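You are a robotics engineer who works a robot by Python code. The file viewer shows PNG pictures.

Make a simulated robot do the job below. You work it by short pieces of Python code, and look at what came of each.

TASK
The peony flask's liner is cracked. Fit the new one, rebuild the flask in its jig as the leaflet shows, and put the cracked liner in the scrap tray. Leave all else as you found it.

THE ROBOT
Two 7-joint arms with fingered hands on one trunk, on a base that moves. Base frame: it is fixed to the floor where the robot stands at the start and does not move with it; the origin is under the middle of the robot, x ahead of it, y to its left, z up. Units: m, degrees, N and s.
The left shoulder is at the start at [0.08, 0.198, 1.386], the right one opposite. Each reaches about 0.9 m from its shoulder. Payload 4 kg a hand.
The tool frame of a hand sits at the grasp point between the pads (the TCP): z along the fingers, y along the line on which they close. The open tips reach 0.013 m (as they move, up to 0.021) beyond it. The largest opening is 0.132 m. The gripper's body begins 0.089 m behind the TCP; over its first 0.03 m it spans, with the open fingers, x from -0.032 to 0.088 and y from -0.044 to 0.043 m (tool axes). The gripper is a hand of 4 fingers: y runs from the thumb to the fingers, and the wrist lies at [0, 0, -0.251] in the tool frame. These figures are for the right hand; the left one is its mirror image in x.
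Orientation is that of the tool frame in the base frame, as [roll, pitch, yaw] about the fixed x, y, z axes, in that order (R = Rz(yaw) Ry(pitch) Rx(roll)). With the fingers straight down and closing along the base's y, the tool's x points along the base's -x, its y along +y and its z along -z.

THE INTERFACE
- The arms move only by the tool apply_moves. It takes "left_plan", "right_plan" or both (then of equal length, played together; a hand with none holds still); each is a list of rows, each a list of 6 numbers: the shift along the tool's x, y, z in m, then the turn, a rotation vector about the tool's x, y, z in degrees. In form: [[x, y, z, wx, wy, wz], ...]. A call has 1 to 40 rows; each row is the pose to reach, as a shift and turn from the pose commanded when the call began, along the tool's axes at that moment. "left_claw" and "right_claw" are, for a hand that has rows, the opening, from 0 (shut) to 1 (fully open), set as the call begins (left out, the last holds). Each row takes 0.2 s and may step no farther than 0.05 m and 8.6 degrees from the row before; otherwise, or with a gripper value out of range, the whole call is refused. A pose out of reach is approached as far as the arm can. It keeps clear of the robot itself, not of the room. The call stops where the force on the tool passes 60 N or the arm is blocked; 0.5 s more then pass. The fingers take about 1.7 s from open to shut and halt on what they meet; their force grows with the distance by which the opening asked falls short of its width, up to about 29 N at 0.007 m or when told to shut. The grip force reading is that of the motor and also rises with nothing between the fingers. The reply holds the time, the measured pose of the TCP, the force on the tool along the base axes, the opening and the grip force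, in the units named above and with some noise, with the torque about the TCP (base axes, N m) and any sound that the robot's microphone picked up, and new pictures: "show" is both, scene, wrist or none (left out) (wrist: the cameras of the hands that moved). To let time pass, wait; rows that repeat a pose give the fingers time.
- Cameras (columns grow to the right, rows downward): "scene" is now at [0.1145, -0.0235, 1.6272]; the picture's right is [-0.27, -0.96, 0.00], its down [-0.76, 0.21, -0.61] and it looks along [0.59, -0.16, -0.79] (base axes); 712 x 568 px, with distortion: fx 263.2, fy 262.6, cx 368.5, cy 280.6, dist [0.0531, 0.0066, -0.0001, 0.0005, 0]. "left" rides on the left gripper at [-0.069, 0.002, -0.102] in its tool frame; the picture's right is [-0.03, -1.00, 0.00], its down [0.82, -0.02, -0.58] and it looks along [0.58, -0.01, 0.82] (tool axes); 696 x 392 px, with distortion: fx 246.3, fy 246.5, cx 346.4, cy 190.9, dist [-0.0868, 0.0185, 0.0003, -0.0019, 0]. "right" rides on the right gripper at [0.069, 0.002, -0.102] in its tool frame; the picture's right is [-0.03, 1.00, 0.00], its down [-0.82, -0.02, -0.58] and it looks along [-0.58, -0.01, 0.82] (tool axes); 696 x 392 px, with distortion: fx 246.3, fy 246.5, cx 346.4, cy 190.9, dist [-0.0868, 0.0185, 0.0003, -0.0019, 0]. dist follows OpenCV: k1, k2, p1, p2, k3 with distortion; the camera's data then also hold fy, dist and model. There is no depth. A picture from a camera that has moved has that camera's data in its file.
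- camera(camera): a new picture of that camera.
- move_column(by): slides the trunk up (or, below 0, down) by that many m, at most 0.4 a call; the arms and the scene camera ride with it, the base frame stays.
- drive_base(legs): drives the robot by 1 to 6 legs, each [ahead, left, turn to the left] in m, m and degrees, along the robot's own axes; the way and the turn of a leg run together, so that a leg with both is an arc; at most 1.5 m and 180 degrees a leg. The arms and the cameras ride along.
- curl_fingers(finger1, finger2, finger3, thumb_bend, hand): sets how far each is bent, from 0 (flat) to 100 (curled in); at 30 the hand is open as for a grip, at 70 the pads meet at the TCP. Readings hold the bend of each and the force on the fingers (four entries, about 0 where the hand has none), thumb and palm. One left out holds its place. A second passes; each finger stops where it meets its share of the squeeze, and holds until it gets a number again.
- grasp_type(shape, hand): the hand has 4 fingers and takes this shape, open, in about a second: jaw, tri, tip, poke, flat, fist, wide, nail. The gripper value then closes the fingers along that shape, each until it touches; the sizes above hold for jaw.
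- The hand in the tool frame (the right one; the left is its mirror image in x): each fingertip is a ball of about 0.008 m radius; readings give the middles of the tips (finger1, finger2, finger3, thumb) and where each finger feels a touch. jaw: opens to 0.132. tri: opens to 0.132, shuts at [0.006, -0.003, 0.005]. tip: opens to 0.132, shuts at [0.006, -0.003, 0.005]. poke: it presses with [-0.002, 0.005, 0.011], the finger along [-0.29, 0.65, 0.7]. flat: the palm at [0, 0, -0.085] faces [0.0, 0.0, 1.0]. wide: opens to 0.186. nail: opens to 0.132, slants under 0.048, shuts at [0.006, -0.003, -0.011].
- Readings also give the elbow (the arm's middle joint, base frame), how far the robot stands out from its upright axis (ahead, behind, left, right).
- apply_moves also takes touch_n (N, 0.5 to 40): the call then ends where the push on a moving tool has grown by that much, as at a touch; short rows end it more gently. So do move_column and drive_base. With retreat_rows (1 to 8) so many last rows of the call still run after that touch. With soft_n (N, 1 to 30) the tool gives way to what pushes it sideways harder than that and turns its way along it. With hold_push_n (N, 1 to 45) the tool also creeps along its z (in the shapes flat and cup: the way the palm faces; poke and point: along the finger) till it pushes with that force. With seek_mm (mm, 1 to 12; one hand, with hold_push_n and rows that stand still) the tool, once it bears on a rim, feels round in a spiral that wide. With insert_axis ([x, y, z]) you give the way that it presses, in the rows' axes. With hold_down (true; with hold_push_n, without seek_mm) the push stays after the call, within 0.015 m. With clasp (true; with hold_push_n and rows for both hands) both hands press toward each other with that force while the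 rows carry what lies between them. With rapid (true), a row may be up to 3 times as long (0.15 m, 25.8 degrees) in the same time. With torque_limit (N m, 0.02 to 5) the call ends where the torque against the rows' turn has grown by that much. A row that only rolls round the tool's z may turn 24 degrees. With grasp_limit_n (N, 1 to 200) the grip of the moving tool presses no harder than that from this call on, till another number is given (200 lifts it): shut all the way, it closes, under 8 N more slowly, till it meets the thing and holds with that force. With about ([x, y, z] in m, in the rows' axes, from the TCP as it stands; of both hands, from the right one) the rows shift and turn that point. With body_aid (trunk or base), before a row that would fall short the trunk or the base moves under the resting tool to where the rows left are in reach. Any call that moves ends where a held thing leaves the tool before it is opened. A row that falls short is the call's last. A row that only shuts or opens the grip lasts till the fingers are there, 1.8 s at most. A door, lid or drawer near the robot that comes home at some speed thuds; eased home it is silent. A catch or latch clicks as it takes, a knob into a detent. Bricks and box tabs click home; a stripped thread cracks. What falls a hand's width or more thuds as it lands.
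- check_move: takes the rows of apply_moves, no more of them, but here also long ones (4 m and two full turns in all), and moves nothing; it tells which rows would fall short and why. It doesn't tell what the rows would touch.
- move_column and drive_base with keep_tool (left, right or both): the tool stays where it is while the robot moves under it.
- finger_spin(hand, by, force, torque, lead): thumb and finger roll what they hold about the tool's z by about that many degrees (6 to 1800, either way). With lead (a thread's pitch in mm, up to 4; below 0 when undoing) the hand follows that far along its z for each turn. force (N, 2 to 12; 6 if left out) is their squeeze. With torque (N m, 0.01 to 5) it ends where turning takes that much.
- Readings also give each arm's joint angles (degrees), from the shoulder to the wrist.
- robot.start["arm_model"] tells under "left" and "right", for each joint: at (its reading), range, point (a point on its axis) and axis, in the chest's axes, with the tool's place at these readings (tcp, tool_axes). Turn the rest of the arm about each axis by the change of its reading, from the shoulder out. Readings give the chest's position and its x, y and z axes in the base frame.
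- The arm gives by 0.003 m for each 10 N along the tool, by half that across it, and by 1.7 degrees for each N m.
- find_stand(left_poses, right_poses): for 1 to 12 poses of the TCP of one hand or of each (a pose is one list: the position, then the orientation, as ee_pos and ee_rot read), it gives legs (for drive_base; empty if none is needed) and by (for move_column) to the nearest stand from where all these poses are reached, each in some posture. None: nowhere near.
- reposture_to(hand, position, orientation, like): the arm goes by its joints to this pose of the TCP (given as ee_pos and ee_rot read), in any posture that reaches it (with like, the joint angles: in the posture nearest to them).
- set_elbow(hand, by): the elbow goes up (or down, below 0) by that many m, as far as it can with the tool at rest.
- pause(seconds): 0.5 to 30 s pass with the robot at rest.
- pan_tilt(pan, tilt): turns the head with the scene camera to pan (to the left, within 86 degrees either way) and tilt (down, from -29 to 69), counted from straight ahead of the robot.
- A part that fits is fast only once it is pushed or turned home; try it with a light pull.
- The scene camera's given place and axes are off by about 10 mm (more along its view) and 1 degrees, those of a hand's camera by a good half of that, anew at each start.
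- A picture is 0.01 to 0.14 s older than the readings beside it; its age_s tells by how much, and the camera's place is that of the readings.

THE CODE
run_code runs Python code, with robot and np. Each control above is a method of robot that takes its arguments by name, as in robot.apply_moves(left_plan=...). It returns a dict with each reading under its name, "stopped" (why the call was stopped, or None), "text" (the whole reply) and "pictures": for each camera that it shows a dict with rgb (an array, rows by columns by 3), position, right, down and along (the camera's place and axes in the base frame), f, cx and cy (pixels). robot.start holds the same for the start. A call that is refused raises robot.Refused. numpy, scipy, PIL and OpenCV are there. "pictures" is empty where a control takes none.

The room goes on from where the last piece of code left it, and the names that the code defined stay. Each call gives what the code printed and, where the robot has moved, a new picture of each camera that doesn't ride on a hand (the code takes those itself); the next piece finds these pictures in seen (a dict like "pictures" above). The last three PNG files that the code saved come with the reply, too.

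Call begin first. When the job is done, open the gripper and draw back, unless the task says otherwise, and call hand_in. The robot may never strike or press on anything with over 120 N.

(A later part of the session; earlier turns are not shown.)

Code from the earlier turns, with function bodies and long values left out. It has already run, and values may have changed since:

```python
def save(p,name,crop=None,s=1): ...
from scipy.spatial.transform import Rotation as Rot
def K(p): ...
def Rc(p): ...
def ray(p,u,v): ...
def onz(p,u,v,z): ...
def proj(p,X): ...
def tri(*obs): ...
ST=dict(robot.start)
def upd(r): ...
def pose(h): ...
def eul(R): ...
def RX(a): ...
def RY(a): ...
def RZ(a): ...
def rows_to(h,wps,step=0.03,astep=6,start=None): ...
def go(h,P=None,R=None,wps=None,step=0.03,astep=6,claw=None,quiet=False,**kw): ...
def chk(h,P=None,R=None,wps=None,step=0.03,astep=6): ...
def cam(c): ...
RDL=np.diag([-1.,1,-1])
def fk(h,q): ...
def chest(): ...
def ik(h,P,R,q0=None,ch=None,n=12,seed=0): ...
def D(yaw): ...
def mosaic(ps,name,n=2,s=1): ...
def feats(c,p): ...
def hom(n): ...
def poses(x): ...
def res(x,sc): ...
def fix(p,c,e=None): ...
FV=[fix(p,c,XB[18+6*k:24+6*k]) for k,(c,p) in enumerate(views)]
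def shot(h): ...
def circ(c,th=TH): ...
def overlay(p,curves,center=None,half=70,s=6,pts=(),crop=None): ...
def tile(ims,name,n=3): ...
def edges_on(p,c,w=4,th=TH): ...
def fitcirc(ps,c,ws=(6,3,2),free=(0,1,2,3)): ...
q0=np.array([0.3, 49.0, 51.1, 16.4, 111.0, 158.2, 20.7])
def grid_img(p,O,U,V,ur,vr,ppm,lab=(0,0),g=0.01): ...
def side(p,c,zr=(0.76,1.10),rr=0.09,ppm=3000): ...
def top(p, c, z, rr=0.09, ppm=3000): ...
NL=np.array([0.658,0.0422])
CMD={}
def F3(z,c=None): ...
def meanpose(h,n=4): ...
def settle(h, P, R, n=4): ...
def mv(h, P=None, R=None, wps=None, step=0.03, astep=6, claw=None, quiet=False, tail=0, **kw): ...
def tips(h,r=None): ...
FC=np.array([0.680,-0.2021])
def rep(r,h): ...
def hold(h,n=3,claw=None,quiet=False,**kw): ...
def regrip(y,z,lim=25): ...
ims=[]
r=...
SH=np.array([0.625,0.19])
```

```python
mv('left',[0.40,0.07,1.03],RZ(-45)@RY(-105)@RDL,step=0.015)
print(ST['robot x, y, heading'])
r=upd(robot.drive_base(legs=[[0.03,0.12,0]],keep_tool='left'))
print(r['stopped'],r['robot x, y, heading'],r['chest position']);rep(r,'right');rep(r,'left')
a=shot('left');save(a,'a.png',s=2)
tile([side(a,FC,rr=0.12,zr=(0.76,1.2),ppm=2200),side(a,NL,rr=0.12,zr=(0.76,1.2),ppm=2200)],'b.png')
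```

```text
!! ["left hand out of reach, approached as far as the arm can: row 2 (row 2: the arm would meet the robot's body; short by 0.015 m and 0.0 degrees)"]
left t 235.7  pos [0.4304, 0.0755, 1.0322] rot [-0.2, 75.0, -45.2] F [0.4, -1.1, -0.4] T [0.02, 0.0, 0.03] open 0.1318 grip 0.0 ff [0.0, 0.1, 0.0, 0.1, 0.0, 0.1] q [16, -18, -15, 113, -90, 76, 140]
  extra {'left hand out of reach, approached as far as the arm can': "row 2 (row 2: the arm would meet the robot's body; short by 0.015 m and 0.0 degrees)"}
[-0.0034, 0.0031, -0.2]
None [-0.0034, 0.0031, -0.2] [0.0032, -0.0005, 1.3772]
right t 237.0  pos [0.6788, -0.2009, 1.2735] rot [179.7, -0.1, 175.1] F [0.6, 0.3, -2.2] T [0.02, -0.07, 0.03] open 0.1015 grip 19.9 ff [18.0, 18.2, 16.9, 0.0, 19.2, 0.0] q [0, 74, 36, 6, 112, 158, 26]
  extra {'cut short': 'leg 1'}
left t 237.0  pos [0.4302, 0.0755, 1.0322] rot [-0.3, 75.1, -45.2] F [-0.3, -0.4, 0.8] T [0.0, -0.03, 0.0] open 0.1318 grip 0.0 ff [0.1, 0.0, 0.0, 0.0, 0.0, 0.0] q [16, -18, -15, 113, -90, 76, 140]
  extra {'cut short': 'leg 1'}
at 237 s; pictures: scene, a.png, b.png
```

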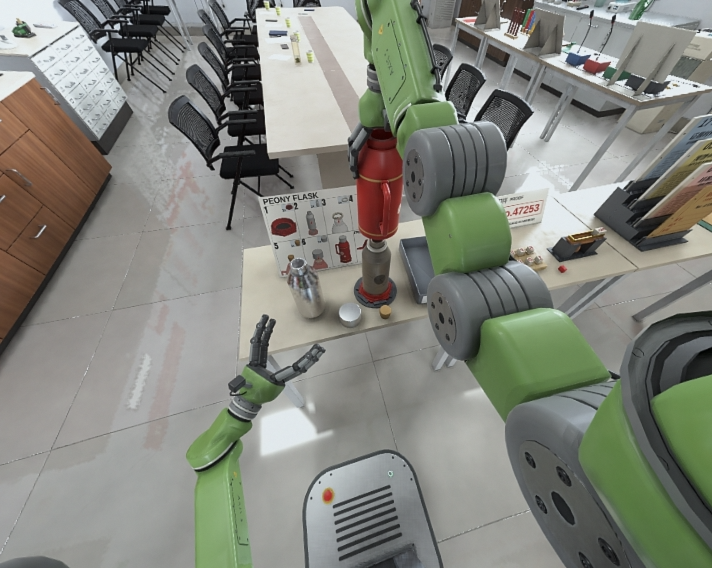

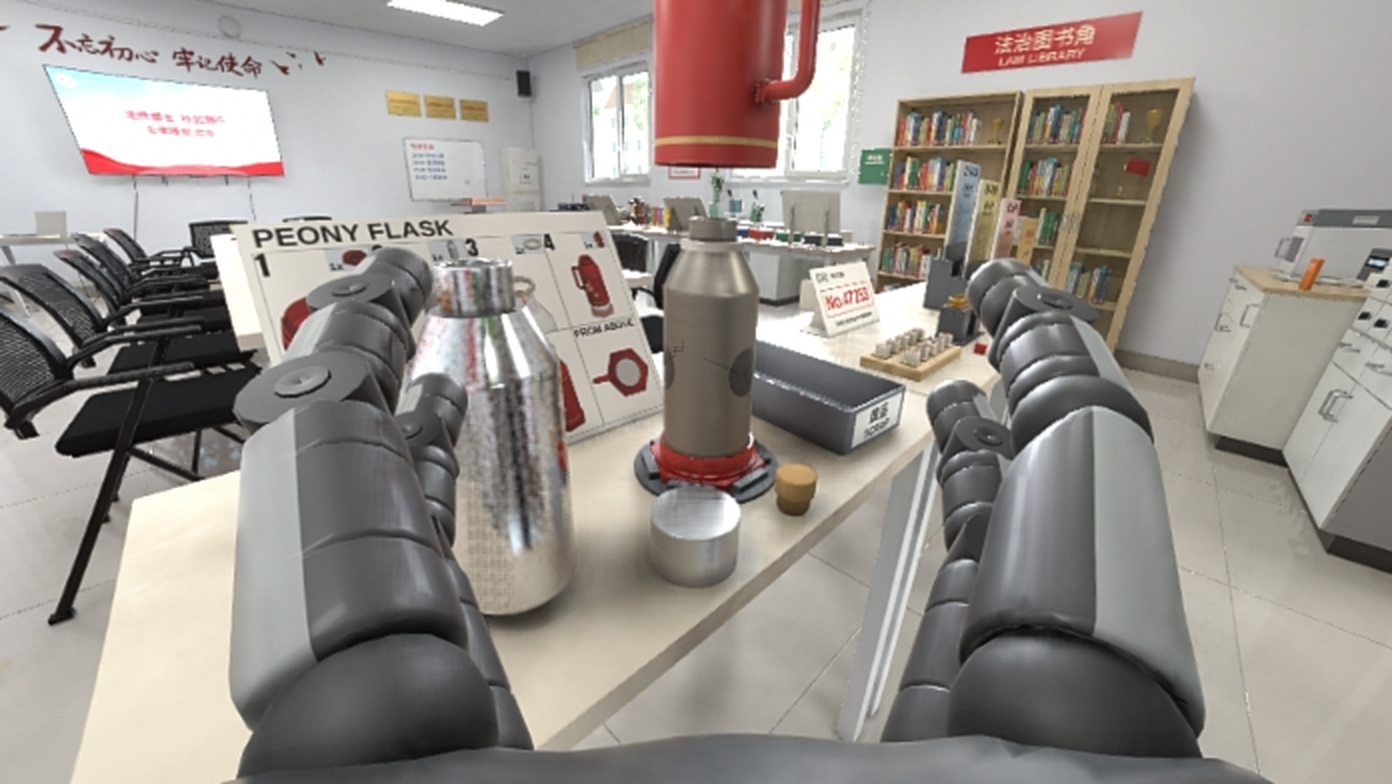

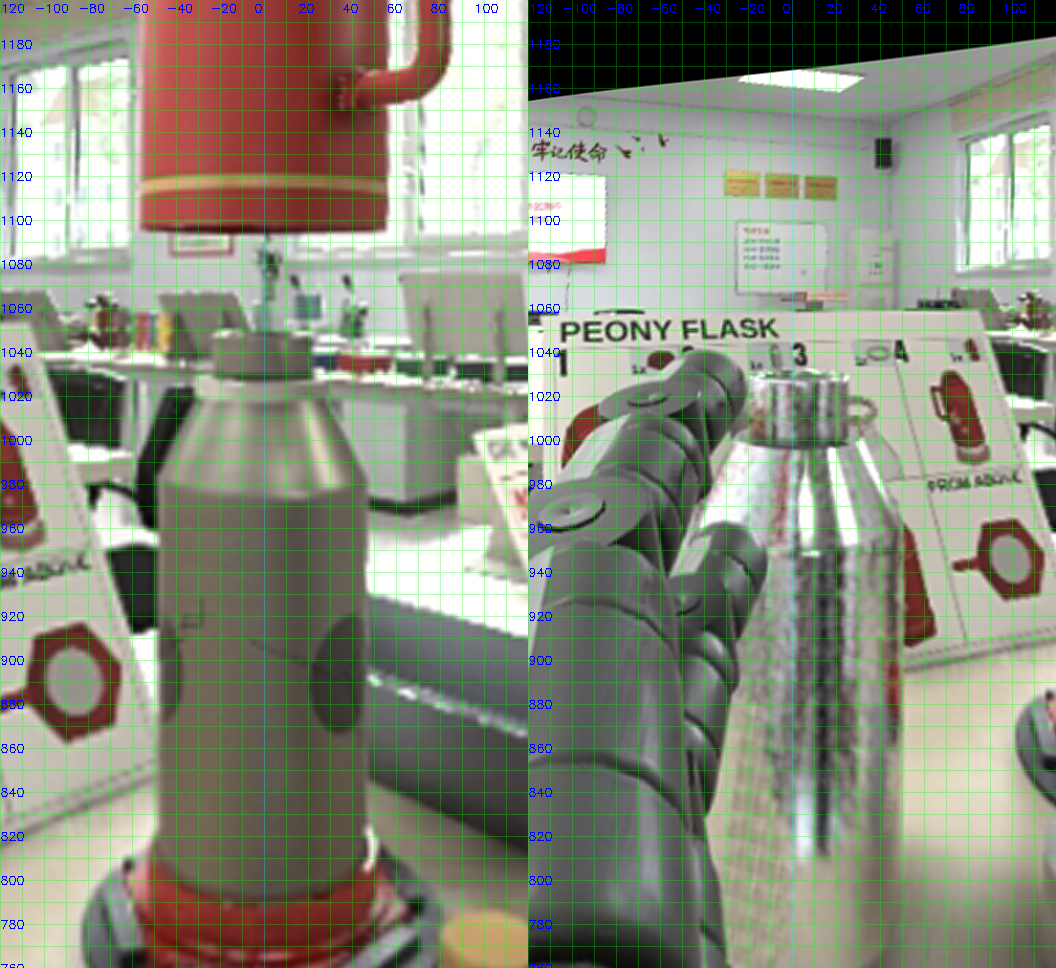

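```python
CMD['left']=pose('left')
c=chk('left',[0.41,-0.05,1.03],RZ(-45)@RY(-105)@RDL,step=0.012)
if 'every row' in c['text']:
    mv('left',[0.41,-0.05,1.03],RZ(-45)@RY(-105)@RDL,step=0.012)
    r=upd(robot.drive_base(legs=[[0.03,0.12,0]]))
    print(r['stopped'],r['robot x, y, heading'],r['chest position']);rep(r,'right');rep(r,'left')
    a=shot('left');save(a,'a.png',s=2)
    tile([side(a,FC,rr=0.12,zr=(0.76,1.2),ppm=2200),side(a,NL,rr=0.12,zr=(0.76,1.2),ppm=2200)],'b.png')
```

```text
left hand would fall short: row 1, 2, 3, 4, 5, 6, 7, 8, 9, 10, 11 (row 1: the arm would meet the robot's body; short by 0.012 m and 0.0 degrees; another posture of the arm reaches the last pose; with body_aid the robot looks for a place from which the rows are in reach)
left fingertips at the last pose, as now bent (base frame): [[0.463, 0.001, 1.048], [0.47, -0.005, 1.013], [0.365, -0.11, 1.013], [0.358, -0.103, 1.047]]
at 237 s; pictures: scene
```

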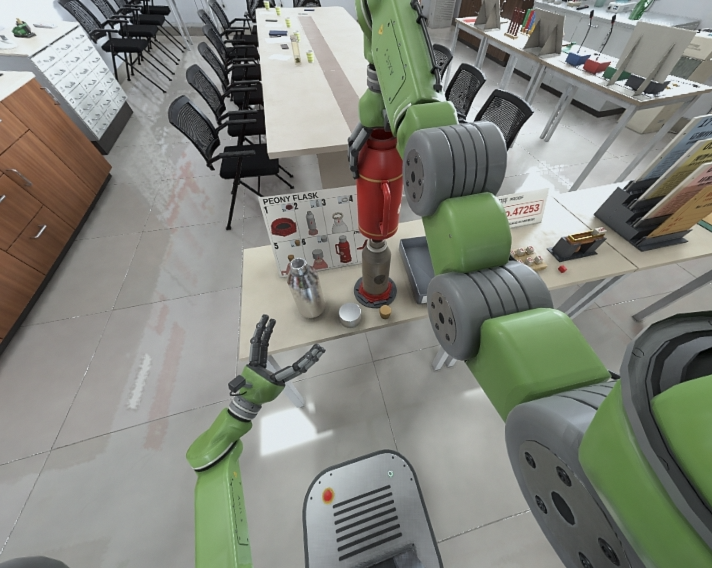

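```python
print(ST['left_elbow'],ST['left_joint angles'])
RO=RZ(-45)@RY(-105)@RDL
for wp in [[([0.47,0.04,1.02],RO),([0.44,-0.05,1.02],RO)],[([0.47,0.04,1.02],RO),([0.42,-0.05,0.99],RZ(-40)@RY(-112)@RDL)],[([0.47,0.04,1.02],RO),([0.43,-0.05,1.0],RZ(-35)@RY(-110)@RDL)]]:
    chk('left',wps=wp,step=0.012)
```

```text
[-0.0284, 0.1687, 1.0576] [15.5, -18.0, -14.6, 112.6, -89.7, 76.5, 139.6]
every row is in reach
left fingertips at the last pose, as now bent (base frame): [[0.493, 0.001, 1.038], [0.5, -0.005, 1.003], [0.395, -0.11, 1.003], [0.388, -0.103, 1.037]]
every row is in reach
left fingertips at the last pose, as now bent (base frame): [[0.466, 0.007, 1.008], [0.477, -0.002, 0.974], [0.382, -0.115, 0.974], [0.371, -0.106, 1.007]]
every row is in reach
left fingertips at the last pose, as now bent (base frame): [[0.472, 0.01, 1.018], [0.482, 0.003, 0.984], [0.397, -0.118, 0.984], [0.387, -0.111, 1.017]]
at 237 s; pictures: scene
```

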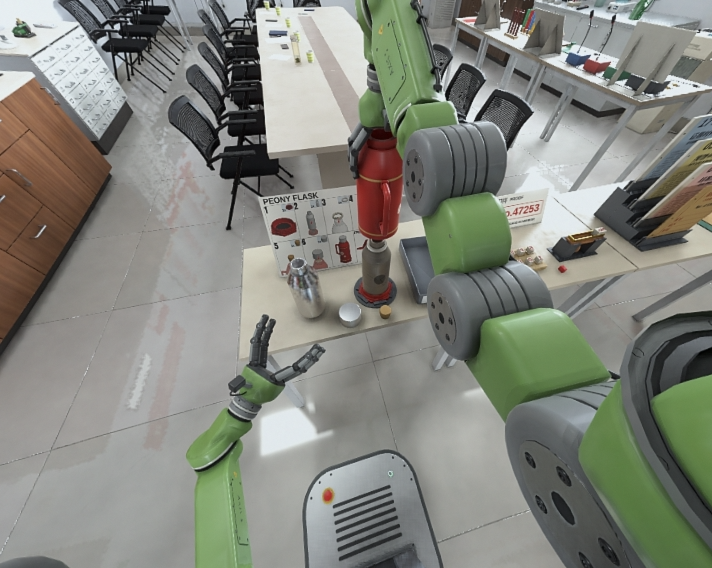

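```python
wp=[([0.47,0.04,1.02],RO),([0.42,-0.08,0.99],RZ(-40)@RY(-110)@RDL)]
c=chk('left',wps=wp,step=0.012)
if 'every row' in c['text']:
    mv('left',wps=wp,step=0.012)
    r=upd(robot.drive_base(legs=[[0.03,0.12,0]]))
    print(r['stopped'],r['robot x, y, heading'],r['chest position']);rep(r,'right');rep(r,'left')
    a=shot('left');save(a,'a.png',s=2)
    tile([side(a,FC,rr=0.12,zr=(0.76,1.2),ppm=2200),side(a,NL,rr=0.12,zr=(0.76,1.2),ppm=2200)],'b.png')
```

```text
every row is in reach
left fingertips at the last pose, as now bent (base frame): [[0.467, -0.023, 1.008], [0.476, -0.031, 0.974], [0.381, -0.145, 0.974], [0.372, -0.137, 1.007]]
left t 240.9  pos [0.4211, -0.0808, 0.9887] rot [0.4, 70.1, -39.9] F [0.1, -0.2, 1.3] T [-0.01, 0.01, 0.0] open 0.1318 grip 0.2 ff [0.0, 0.0, 0.0, 0.0, 0.1, 0.0] q [-39, -10, -16, 95, -15, 47, 80]
None [0.0275, 0.1177, 0.1] [0.0348, 0.1222, 1.3765]
right t 242.8  pos [0.7103, -0.078, 1.2743] rot [179.9, -0.2, 175.2] F [-0.2, 0.0, -2.0] T [0.0, 0.0, -0.01] open 0.1015 grip 20.5 ff [18.1, 18.3, 16.9, 0.1, 19.4, 0.0] q [0, 74, 36, 6, 112, 158, 26]
left t 242.8  pos [0.4504, 0.0412, 0.9897] rot [-0.3, 69.9, -40.2] F [-0.2, 1.0, 0.0] T [-0.01, 0.02, -0.01] open 0.1318 grip 0.0 ff [0.0, 0.0, 0.0, 0.0, 0.1, 0.0] q [-39, -10, -16, 96, -14, 47, 80]
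at 243 s; pictures: scene, a.png, b.png
```

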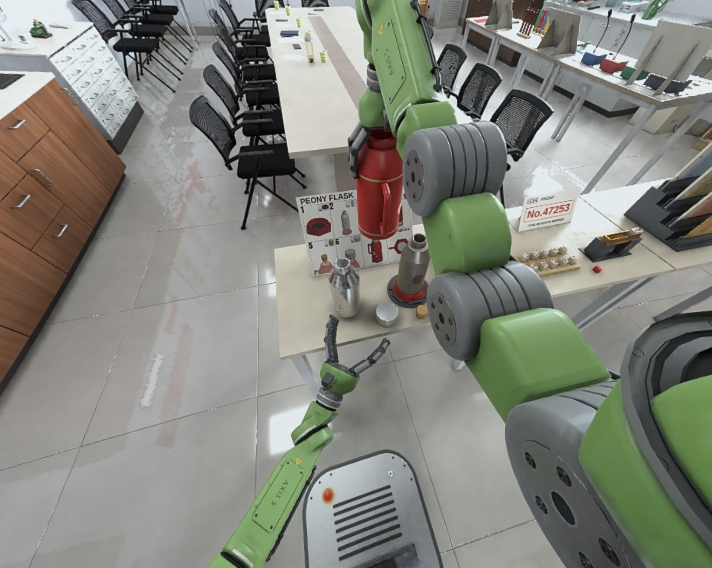

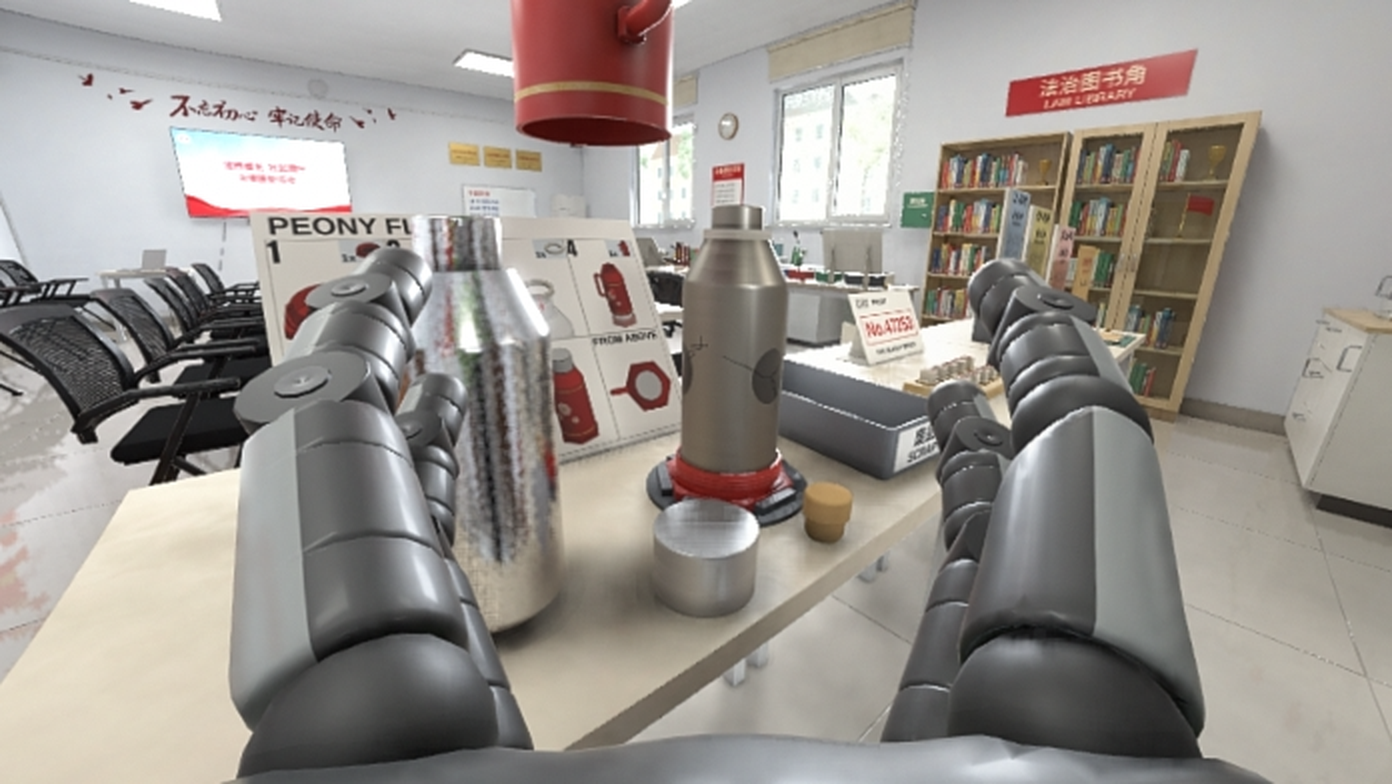

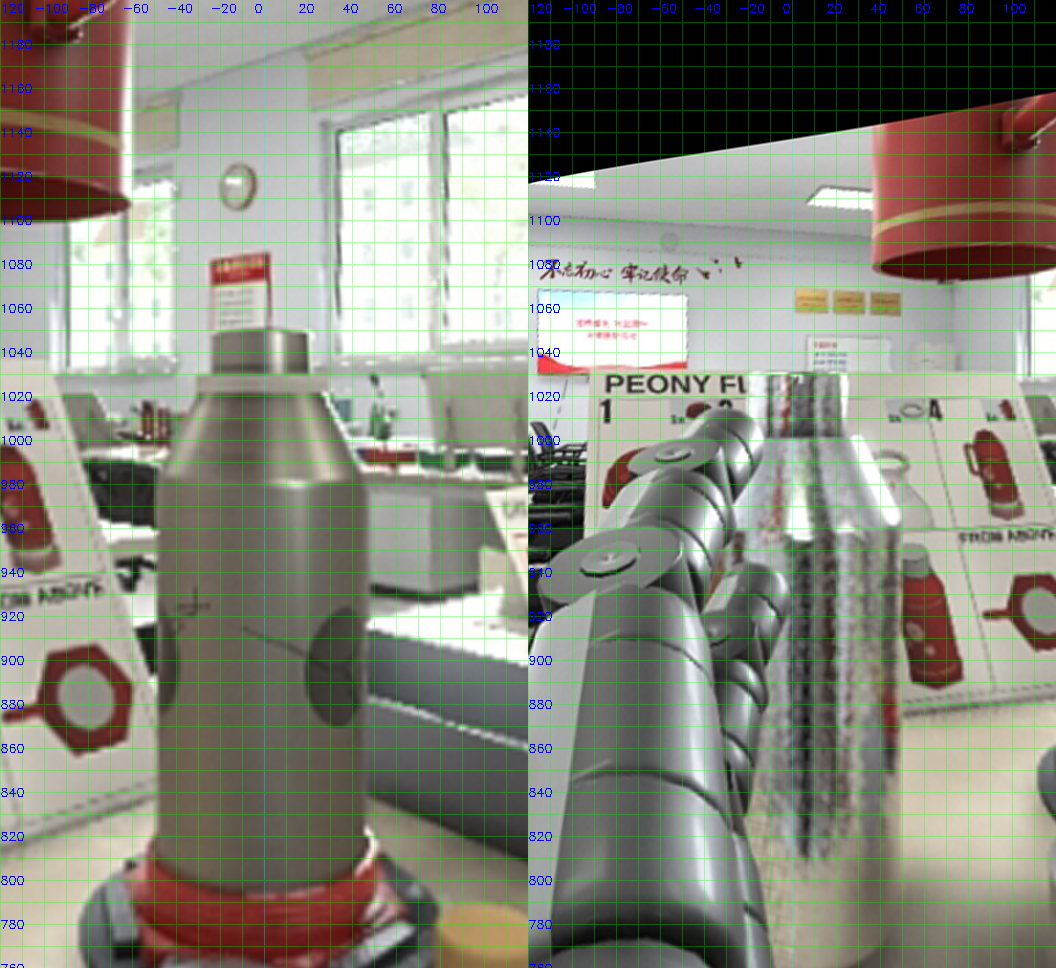

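```python
CMD['right']=pose('right');CMD['left']=pose('left')
SH=np.array([0.635,0.19])
wp=[([0.695,0.05,1.27],D(-40)),(F3(1.26,SH),D(-95)),(F3(1.08,SH),None)]
c=chk('right',wps=wp+[(F3(0.95,SH),None)],step=0.02,astep=4)
if 'every row' in c['text']:
    mv('right',wps=wp,step=0.02,astep=4)
    r=mv('right',F3(0.975,SH),step=0.005,touch_n=4)
    save(seen['scene'],'a.png') if False else None
    s=shot('scene');save(s,'a.png',(220,150,440,380),4)
```

```text
every row is in reach
right fingertips at the last pose, as now bent (base frame): [[0.694, 0.2, 0.944], [0.69, 0.165, 0.944], [0.574, 0.175, 0.943], [0.577, 0.211, 0.943]]
right t 250.5  pos [0.636, 0.1855, 1.0789] rot [180.0, -0.1, 84.9] F [0.3, 0.3, -2.9] T [-0.01, 0.03, 0.0] open 0.1013 grip 20.1 ff [17.9, 18.7, 17.0, 0.0, 19.7, 0.0] q [-27, 44, 32, 35, 122, 145, 154]
right t 255.4  pos [0.635, 0.1873, 0.9752] rot [180.0, -0.1, 84.9] F [-0.4, -0.9, -2.6] T [0.0, -0.03, -0.03] open 0.1013 grip 20.0 ff [17.8, 19.0, 17.1, 0.0, 19.8, 0.0] q [-27, 44, 16, 42, 135, 126, 167]
at 255 s; pictures: scene, a.png
```

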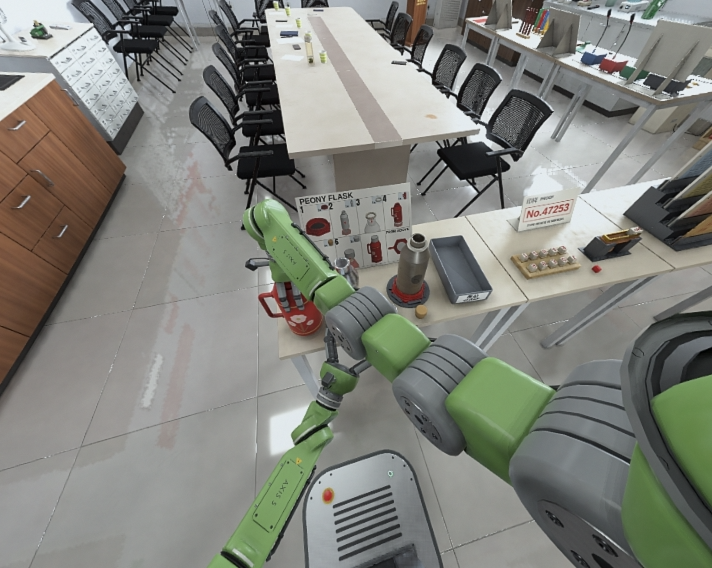

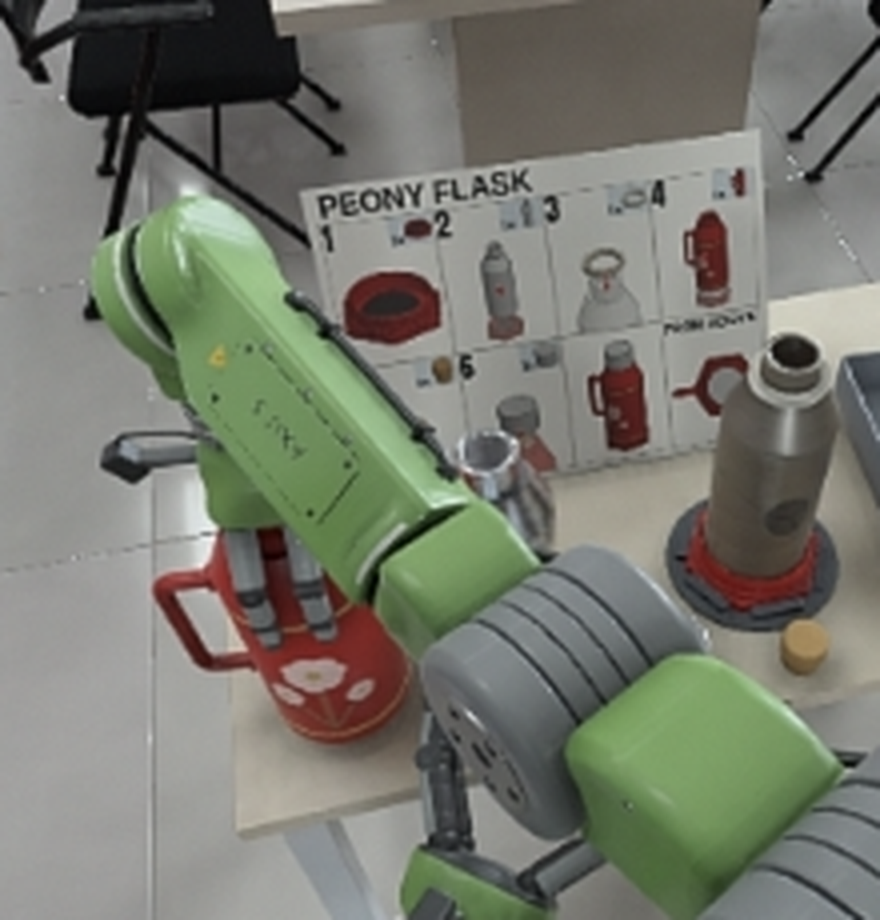

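```python
mv('right',F3(0.968,SH),D(-80),astep=3)
r=mv('right',F3(0.945,SH),step=0.0015,touch_n=4)
r=hold('right',3)
if abs(r['right_mean force'][2])<3 and r['right_ee_pos'][2]>0.95:
    SHPOSE=pose('right');print(tips('right').mean(0))
    hold('right',6,claw=1.0)
    mv('right',F3(1.10,SH),step=0.012)
    b=shot('right');save(b,'a.png',s=2)
    shc=fitcirc([b],[*SH,1.029,0.033],ws=(5,3,2),free=(0,1,3))
```

```text
right t 257.1  pos [0.6363, 0.1864, 0.9677] rot [179.8, 0.3, 99.8] F [0.3, 0.0, -3.2] T [-0.04, -0.02, 0.02] open 0.1013 grip 19.9 ff [17.9, 18.9, 17.1, 0.0, 19.7, 0.0] q [-27, 44, 16, 40, 136, 124, 154]
!! ["stopped in row 10 (right hand): the force on the tool changed by as much as was asked; the commanded pose now lies on the row's line, as far along as the tool got"]
right t 259.5 STOP pos [0.6363, 0.1882, 0.9586] rot [179.8, 0.2, 99.8] F [0.0, 0.5, -1.7] T [-0.03, 0.0, 0.0] open 0.1013 grip 19.6 ff [17.6, 19.0, 17.2, 0.0, 19.6, 0.0] q [-27, 44, 15, 40, 138, 122, 155]
right t 260.2  pos [0.6348, 0.1884, 0.9585] rot [179.7, 0.2, 99.8] F [0.38, -0.65, -1.02] T [0.01, -0.02, 0.0] open 0.1013 grip 20.2 ff [17.8, 19.1, 17.2, 0.0, 19.5, 0.1] q [-27, 44, 15, 40, 138, 122, 155]
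   touch [[0.018, 0.053, 0.0073], [-0.0171, 0.0514, 0.0056], [-0.0178, -0.0547, 0.0051], [0.0171, -0.056, 0.0007]]
[0.6328 0.1883 0.9531]
right t 262.6  pos [0.6346, 0.1885, 0.9587] rot [179.8, 0.2, 99.8] F [0.02, -0.24, -0.06] T [0.0, 0.01, 0.0] open 0.131 grip 0.0 ff [0.0, 0.0, 0.1, 0.1, 0.0, 0.0] q [-27, 44, 15, 40, 138, 122, 155]
   touch None
right t 266.0  pos [0.6335, 0.1882, 1.0992] rot [179.8, 0.2, 99.8] F [0.8, -0.8, 0.3] T [-0.01, -0.01, 0.03] open 0.131 grip 0.0 ff [0.0, 0.1, 0.1, 0.0, 0.0, 0.0] q [-27, 45, 34, 34, 119, 149, 136]
circle [0.635  0.1876 1.029  0.0327] med 0.1257966199445495 90
at 266 s; pictures: scene, a.png
```

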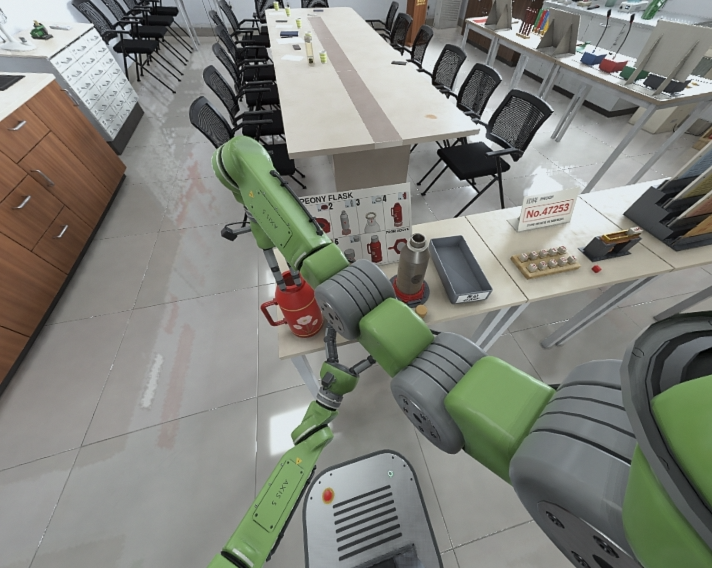

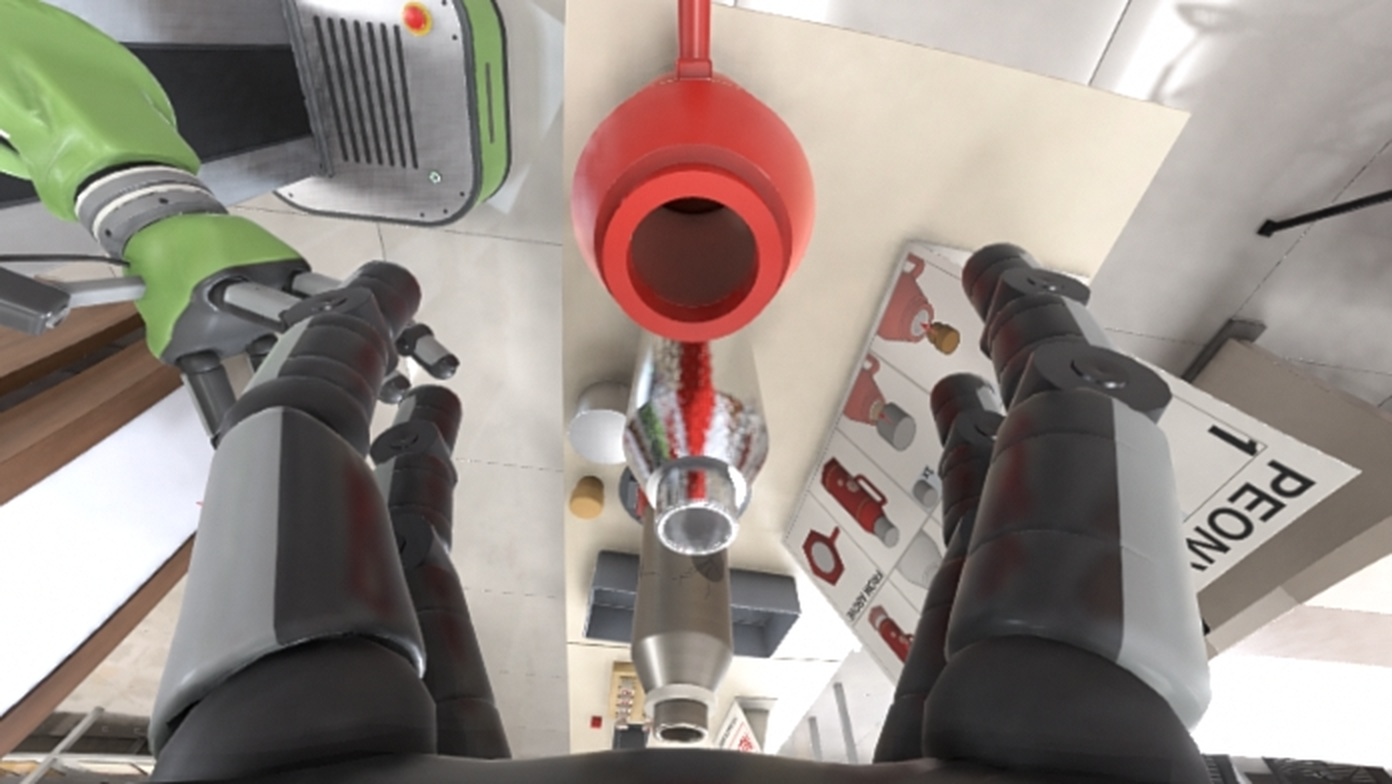

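```python
SH=shc[:2].copy()
mv('right',F3(1.10,NL),D(-45),step=0.02)
b1=shot('right')
mv('right',F3(1.10),D(-45),step=0.02,claw=0.62)
b2=shot('right');a=shot('left')
tile([top(b1,NL,1.028,rr=0.05,ppm=5400),top(b2,FC,1.047,rr=0.05,ppm=5400),top(b2,FC,1.027,rr=0.05,ppm=5400),side(a,FC,rr=0.05,zr=(0.98,1.08),ppm=5400)],'a.png')
```

```text
right t 268.3  pos [0.6569, 0.0384, 1.0971] rot [179.9, -0.2, 135.1] F [-0.6, 0.2, -0.1] T [0.03, 0.01, -0.01] open 0.131 grip 0.0 ff [0.0, 0.0, 0.0, 0.0, 0.0, 0.0] q [-12, 33, 55, 24, 121, 147, 88]
right t 272.0  pos [0.68, -0.203, 1.0968] rot [179.8, -0.2, 135.1] F [0.0, 0.3, -0.5] T [0.0, 0.04, -0.01] open 0.0809 grip 0.1 ff [0.0, 0.0, 0.0, 0.0, 0.0, 0.0] q [12, 41, 47, 20, 127, 139, 69]
at 272 s; pictures: scene, a.png
```

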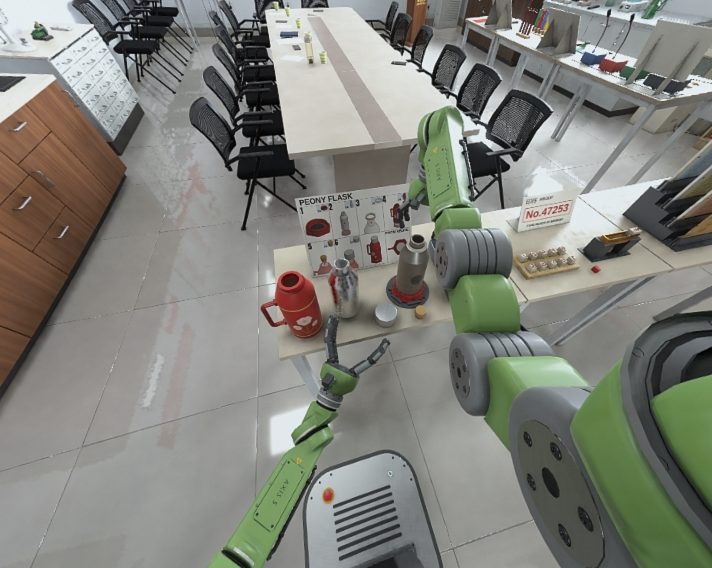

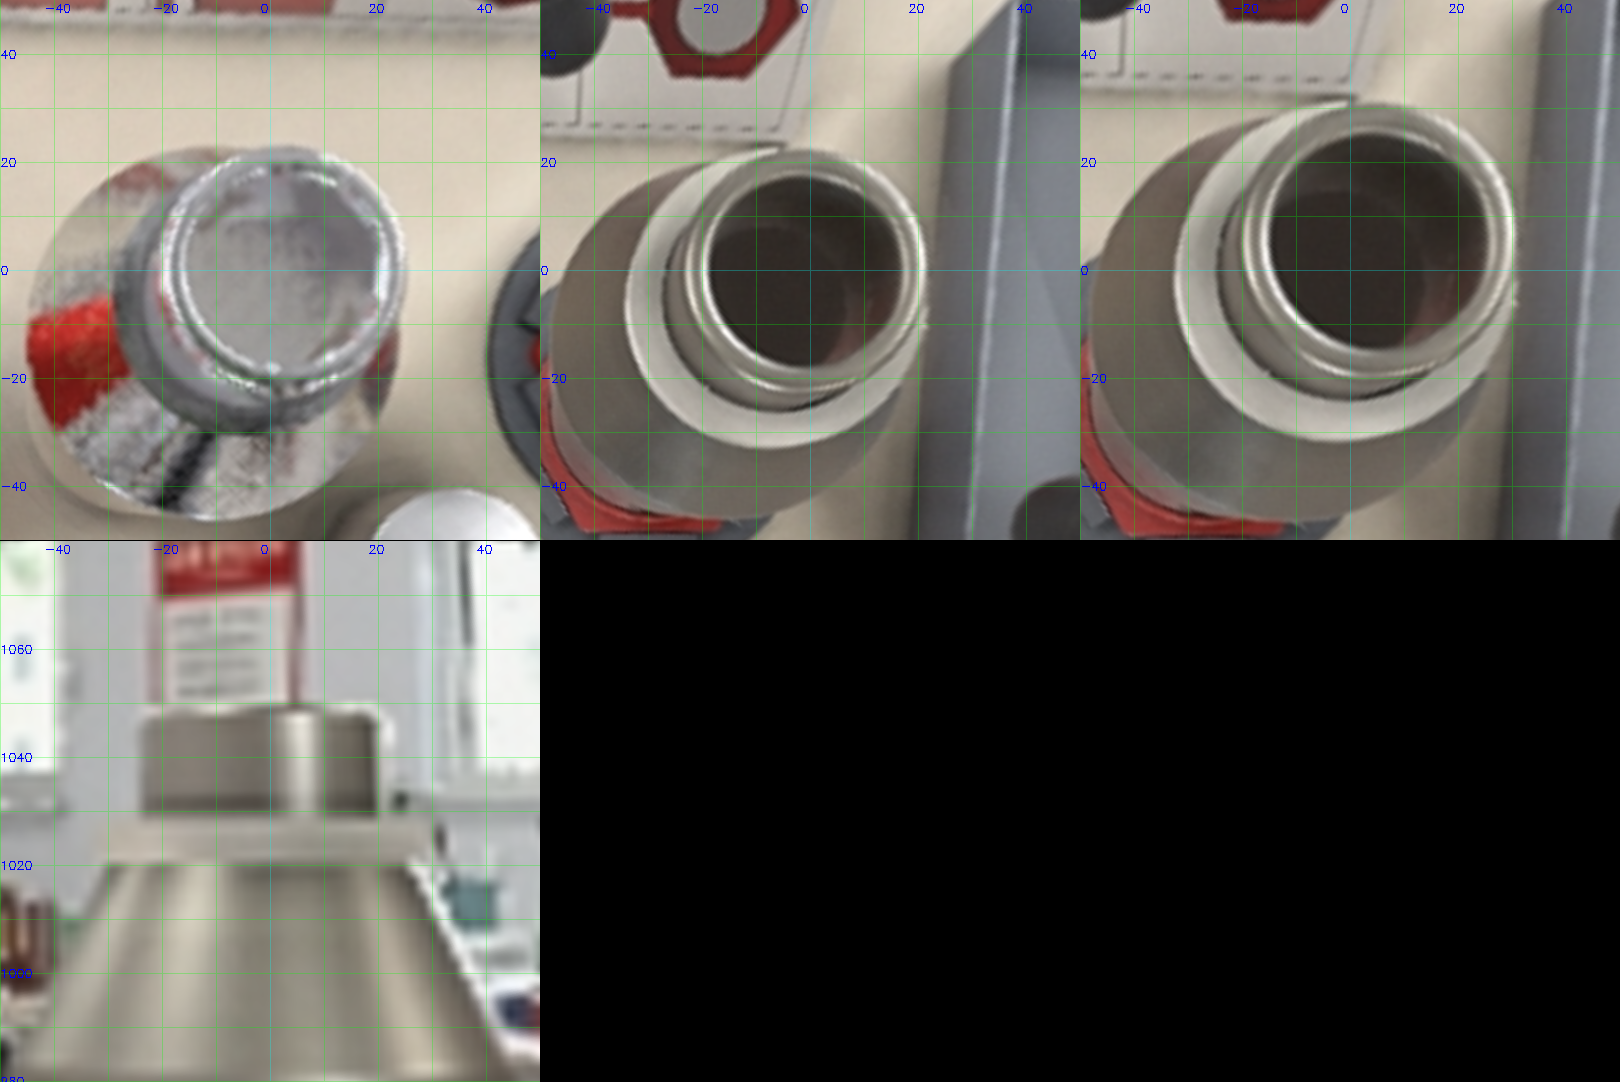

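```python
o=fitcirc([b2],[*FC,1.047,0.0175],ws=(4,2),free=(0,1,3))
n=fitcirc([b1],[NL[0],NL[1]-0.002,1.028,0.0175],ws=(4,2),free=(0,1,3))
OL=o[:2]
mv('right',F3(1.029,OL),step=0.008,touch_n=3)
hold('right',4,claw=0.50)
print(tips('right'))
a=shot('left');b=shot('right')
tile([side(a,FC,rr=0.07,zr=(0.98,1.08),ppm=5400),top(b,FC,1.024,rr=0.05,ppm=5400)],'a.png')
```

```text
circle [ 0.6799 -0.2011  1.047   0.0179] med 0.24579757476439557 90
circle [0.6575 0.0405 1.028  0.0182] med 0.4415774543182986 89
right t 275.4  pos [0.6821, -0.2017, 1.0261] rot [179.8, -0.2, 135.1] F [0.5, 0.6, -0.2] T [0.02, -0.01, -0.01] open 0.0809 grip 0.0 ff [0.1, 0.0, 0.0, 0.0, 0.0, 0.0] q [12, 39, 37, 27, 134, 130, 76]
right t 276.9  pos [0.6821, -0.2018, 1.0271] rot [179.8, -0.2, 135.1] F [-0.07, -0.05, -0.06] T [0.01, 0.01, -0.01] open 0.0657 grip 0.1 ff [0.0, 0.0, 0.1, 0.0, 0.0, 0.0] q [12, 39, 38, 27, 133, 130, 76]
   touch None
[[ 0.6983 -0.1605  1.0219]
 [ 0.7241 -0.1851  1.0219]
 [ 0.6656 -0.2431  1.0217]
 [ 0.6407 -0.2184  1.0222]]
at 277 s; pictures: scene, a.png
```

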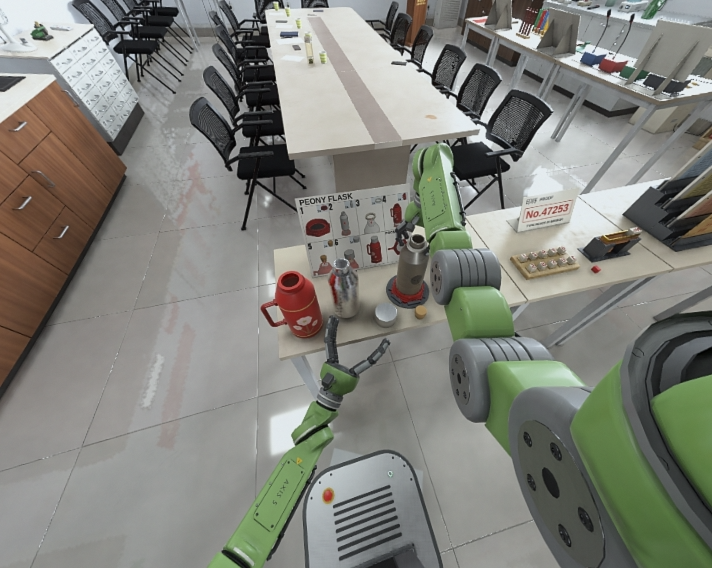

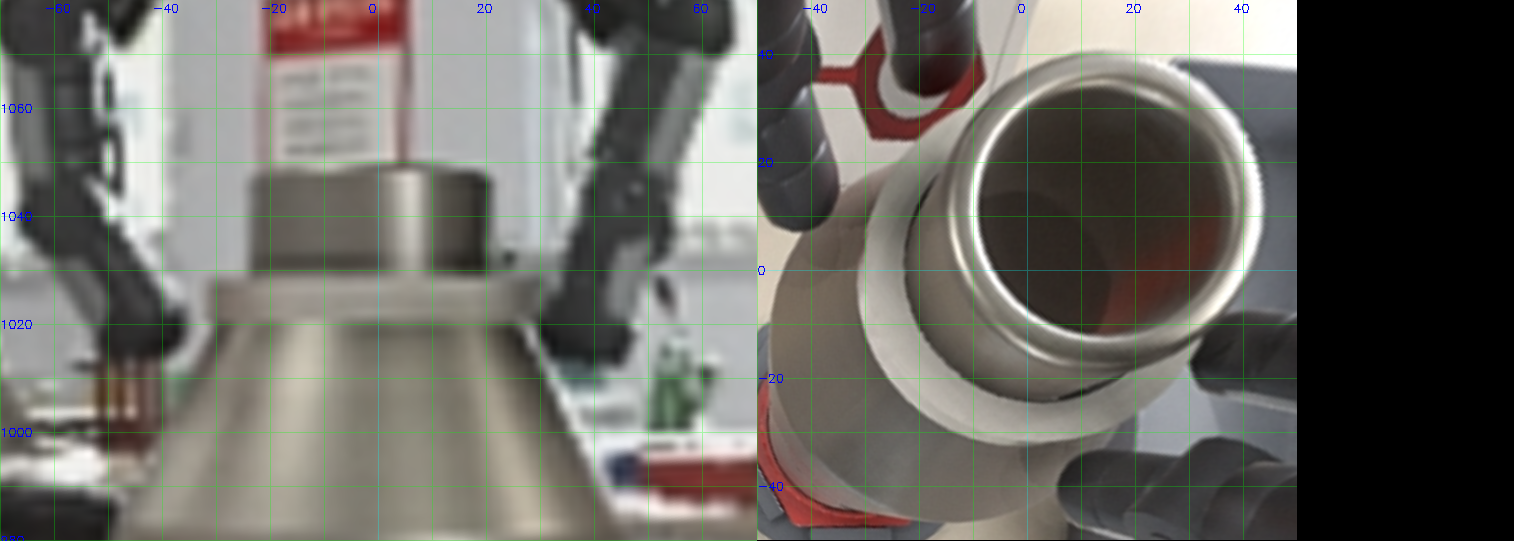

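```python
def sync(h,n=2):
    p_,R_=meanpose(h,n); print('sync',(p_-CMD[h][0])*1000,np.degrees(Rot.from_matrix(R_@CMD[h][1].T).as_rotvec())); CMD[h]=(p_,R_)
sync('right')
mv('right',F3(1.0295,[0.680,-0.2015]),D(-45),tail=1)
hold('right',6,claw=0,grasp_limit_n=8)
print(tips('right'))
ims=[side(shot('left'),FC,rr=0.07,zr=(0.98,1.08),ppm=5400)]
r=mv('right',F3(1.0365,[0.680,-0.2015]),step=0.002,tail=2,touch_n=3)
ims.append(side(shot('left'),FC,rr=0.07,zr=(0.98,1.08),ppm=5400))
tile(ims,'a.png')
```

```text
sync [ 2.2114 -0.6932 -1.9   ] [0.2828 0.0002 0.0997]
right t 278.5  pos [0.6784, -0.2014, 1.0293] rot [179.8, -0.2, 135.1] F [-0.2, 0.3, 0.5] T [0.0, -0.02, -0.03] open 0.0657 grip 0.1 ff [0.0, 0.0, 0.0, 0.1, 0.2, 0.0] q [12, 38, 39, 27, 133, 130, 75]
right t 280.5  pos [0.6785, -0.2014, 1.0288] rot [179.8, -0.2, 135.1] F [-0.06, -0.12, 0.02] T [-0.02, 0.0, 0.02] open 0.0455 grip 7.6 ff [7.1, 7.0, 7.0, 0.0, 6.5, 0.1] q [12, 38, 39, 27, 133, 130, 75]
   touch [[0.0159, 0.0251, 0.0044], [-0.0163, 0.0259, 0.0052], [-0.0163, -0.0266, 0.0052], [0.0153, -0.0257, 0.0052]]
[[ 0.6872 -0.1677  1.024 ]
 [ 0.7128 -0.1921  1.0236]
 [ 0.6691 -0.236   1.0238]
 [ 0.6439 -0.2089  1.0231]]
right t 281.9  pos [0.6783, -0.202, 1.0359] rot [179.8, -0.2, 135.1] F [0.23, 0.11, -0.72] T [0.0, 0.01, 0.0] open 0.0455 grip 8.3 ff [7.1, 7.1, 7.0, 0.1, 6.4, 0.1] q [12, 38, 40, 27, 132, 132, 74]
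at 282 s; pictures: scene, a.png
```

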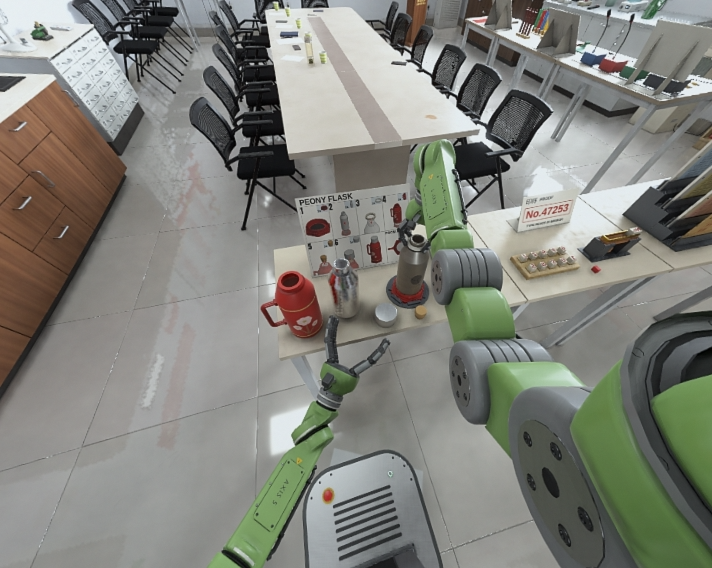

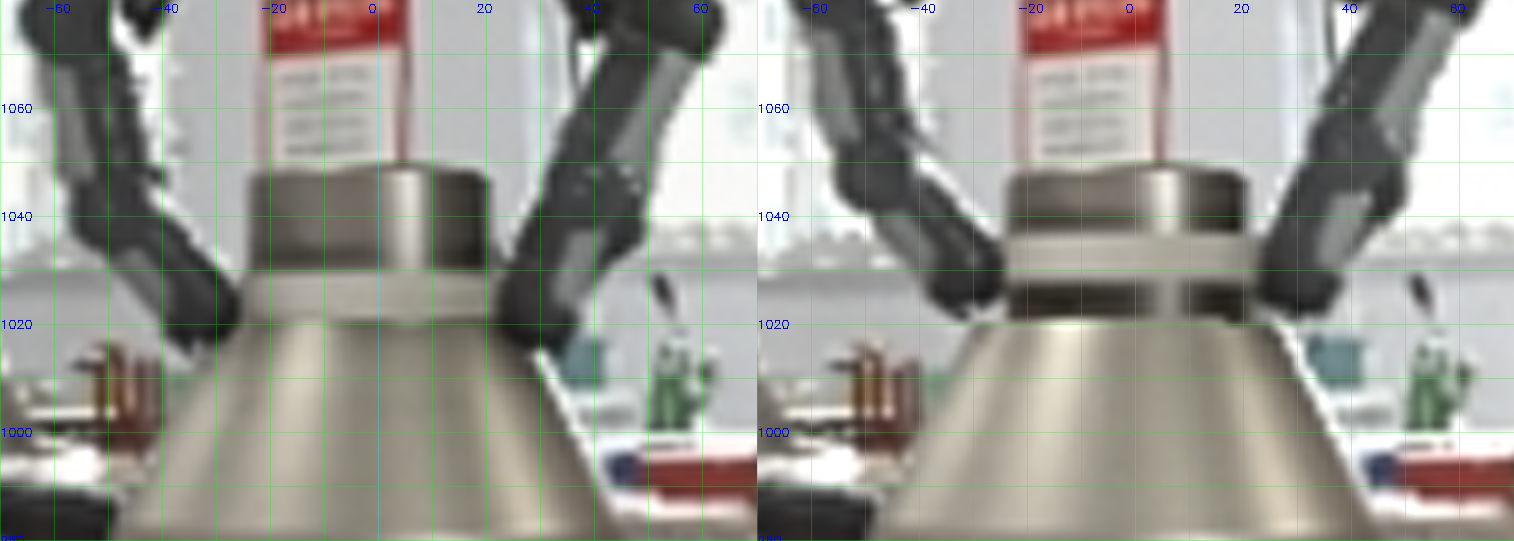

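```python
r=mv('right',F3(1.07,[0.680,-0.2015]),step=0.004,tail=1,touch_n=3)
ims=[side(shot('left'),FC,rr=0.07,zr=(1.0,1.10),ppm=4000)]
if not r['stopped']:
    mv('right',wps=[(F3(1.085,[0.680,-0.2015]),None),(F3(1.085,NL),None),(F3(1.06,SH),None)],step=0.02,tail=1)
    b=shot('right');zt=ST['right_ee_pos'][2]
    ims+= [top(b,SH,1.029,rr=0.05,ppm=4000),top(b,SH,zt,rr=0.05,ppm=4000)]
    print(tips('right').mean(0),SH)
tile(ims,'a.png')
```

```text
right t 284.2  pos [0.6778, -0.2006, 1.0691] rot [179.8, -0.3, 135.1] F [0.6, 0.1, 0.0] T [0.01, 0.0, 0.02] open 0.0455 grip 7.8 ff [7.1, 7.1, 7.1, 0.0, 6.6, 0.0] q [12, 39, 46, 22, 129, 136, 72]
right t 289.9  pos [0.6334, 0.188, 1.0597] rot [179.9, -0.2, 135.1] F [-0.3, 0.0, -0.4] T [0.02, -0.03, 0.0] open 0.0455 grip 8.0 ff [7.1, 7.7, 7.4, 0.1, 7.4, 0.0] q [-27, 42, 35, 32, 127, 139, 109]
[0.6332 0.188  1.0546] [0.635  0.1876]
at 290 s; pictures: scene, a.png
```

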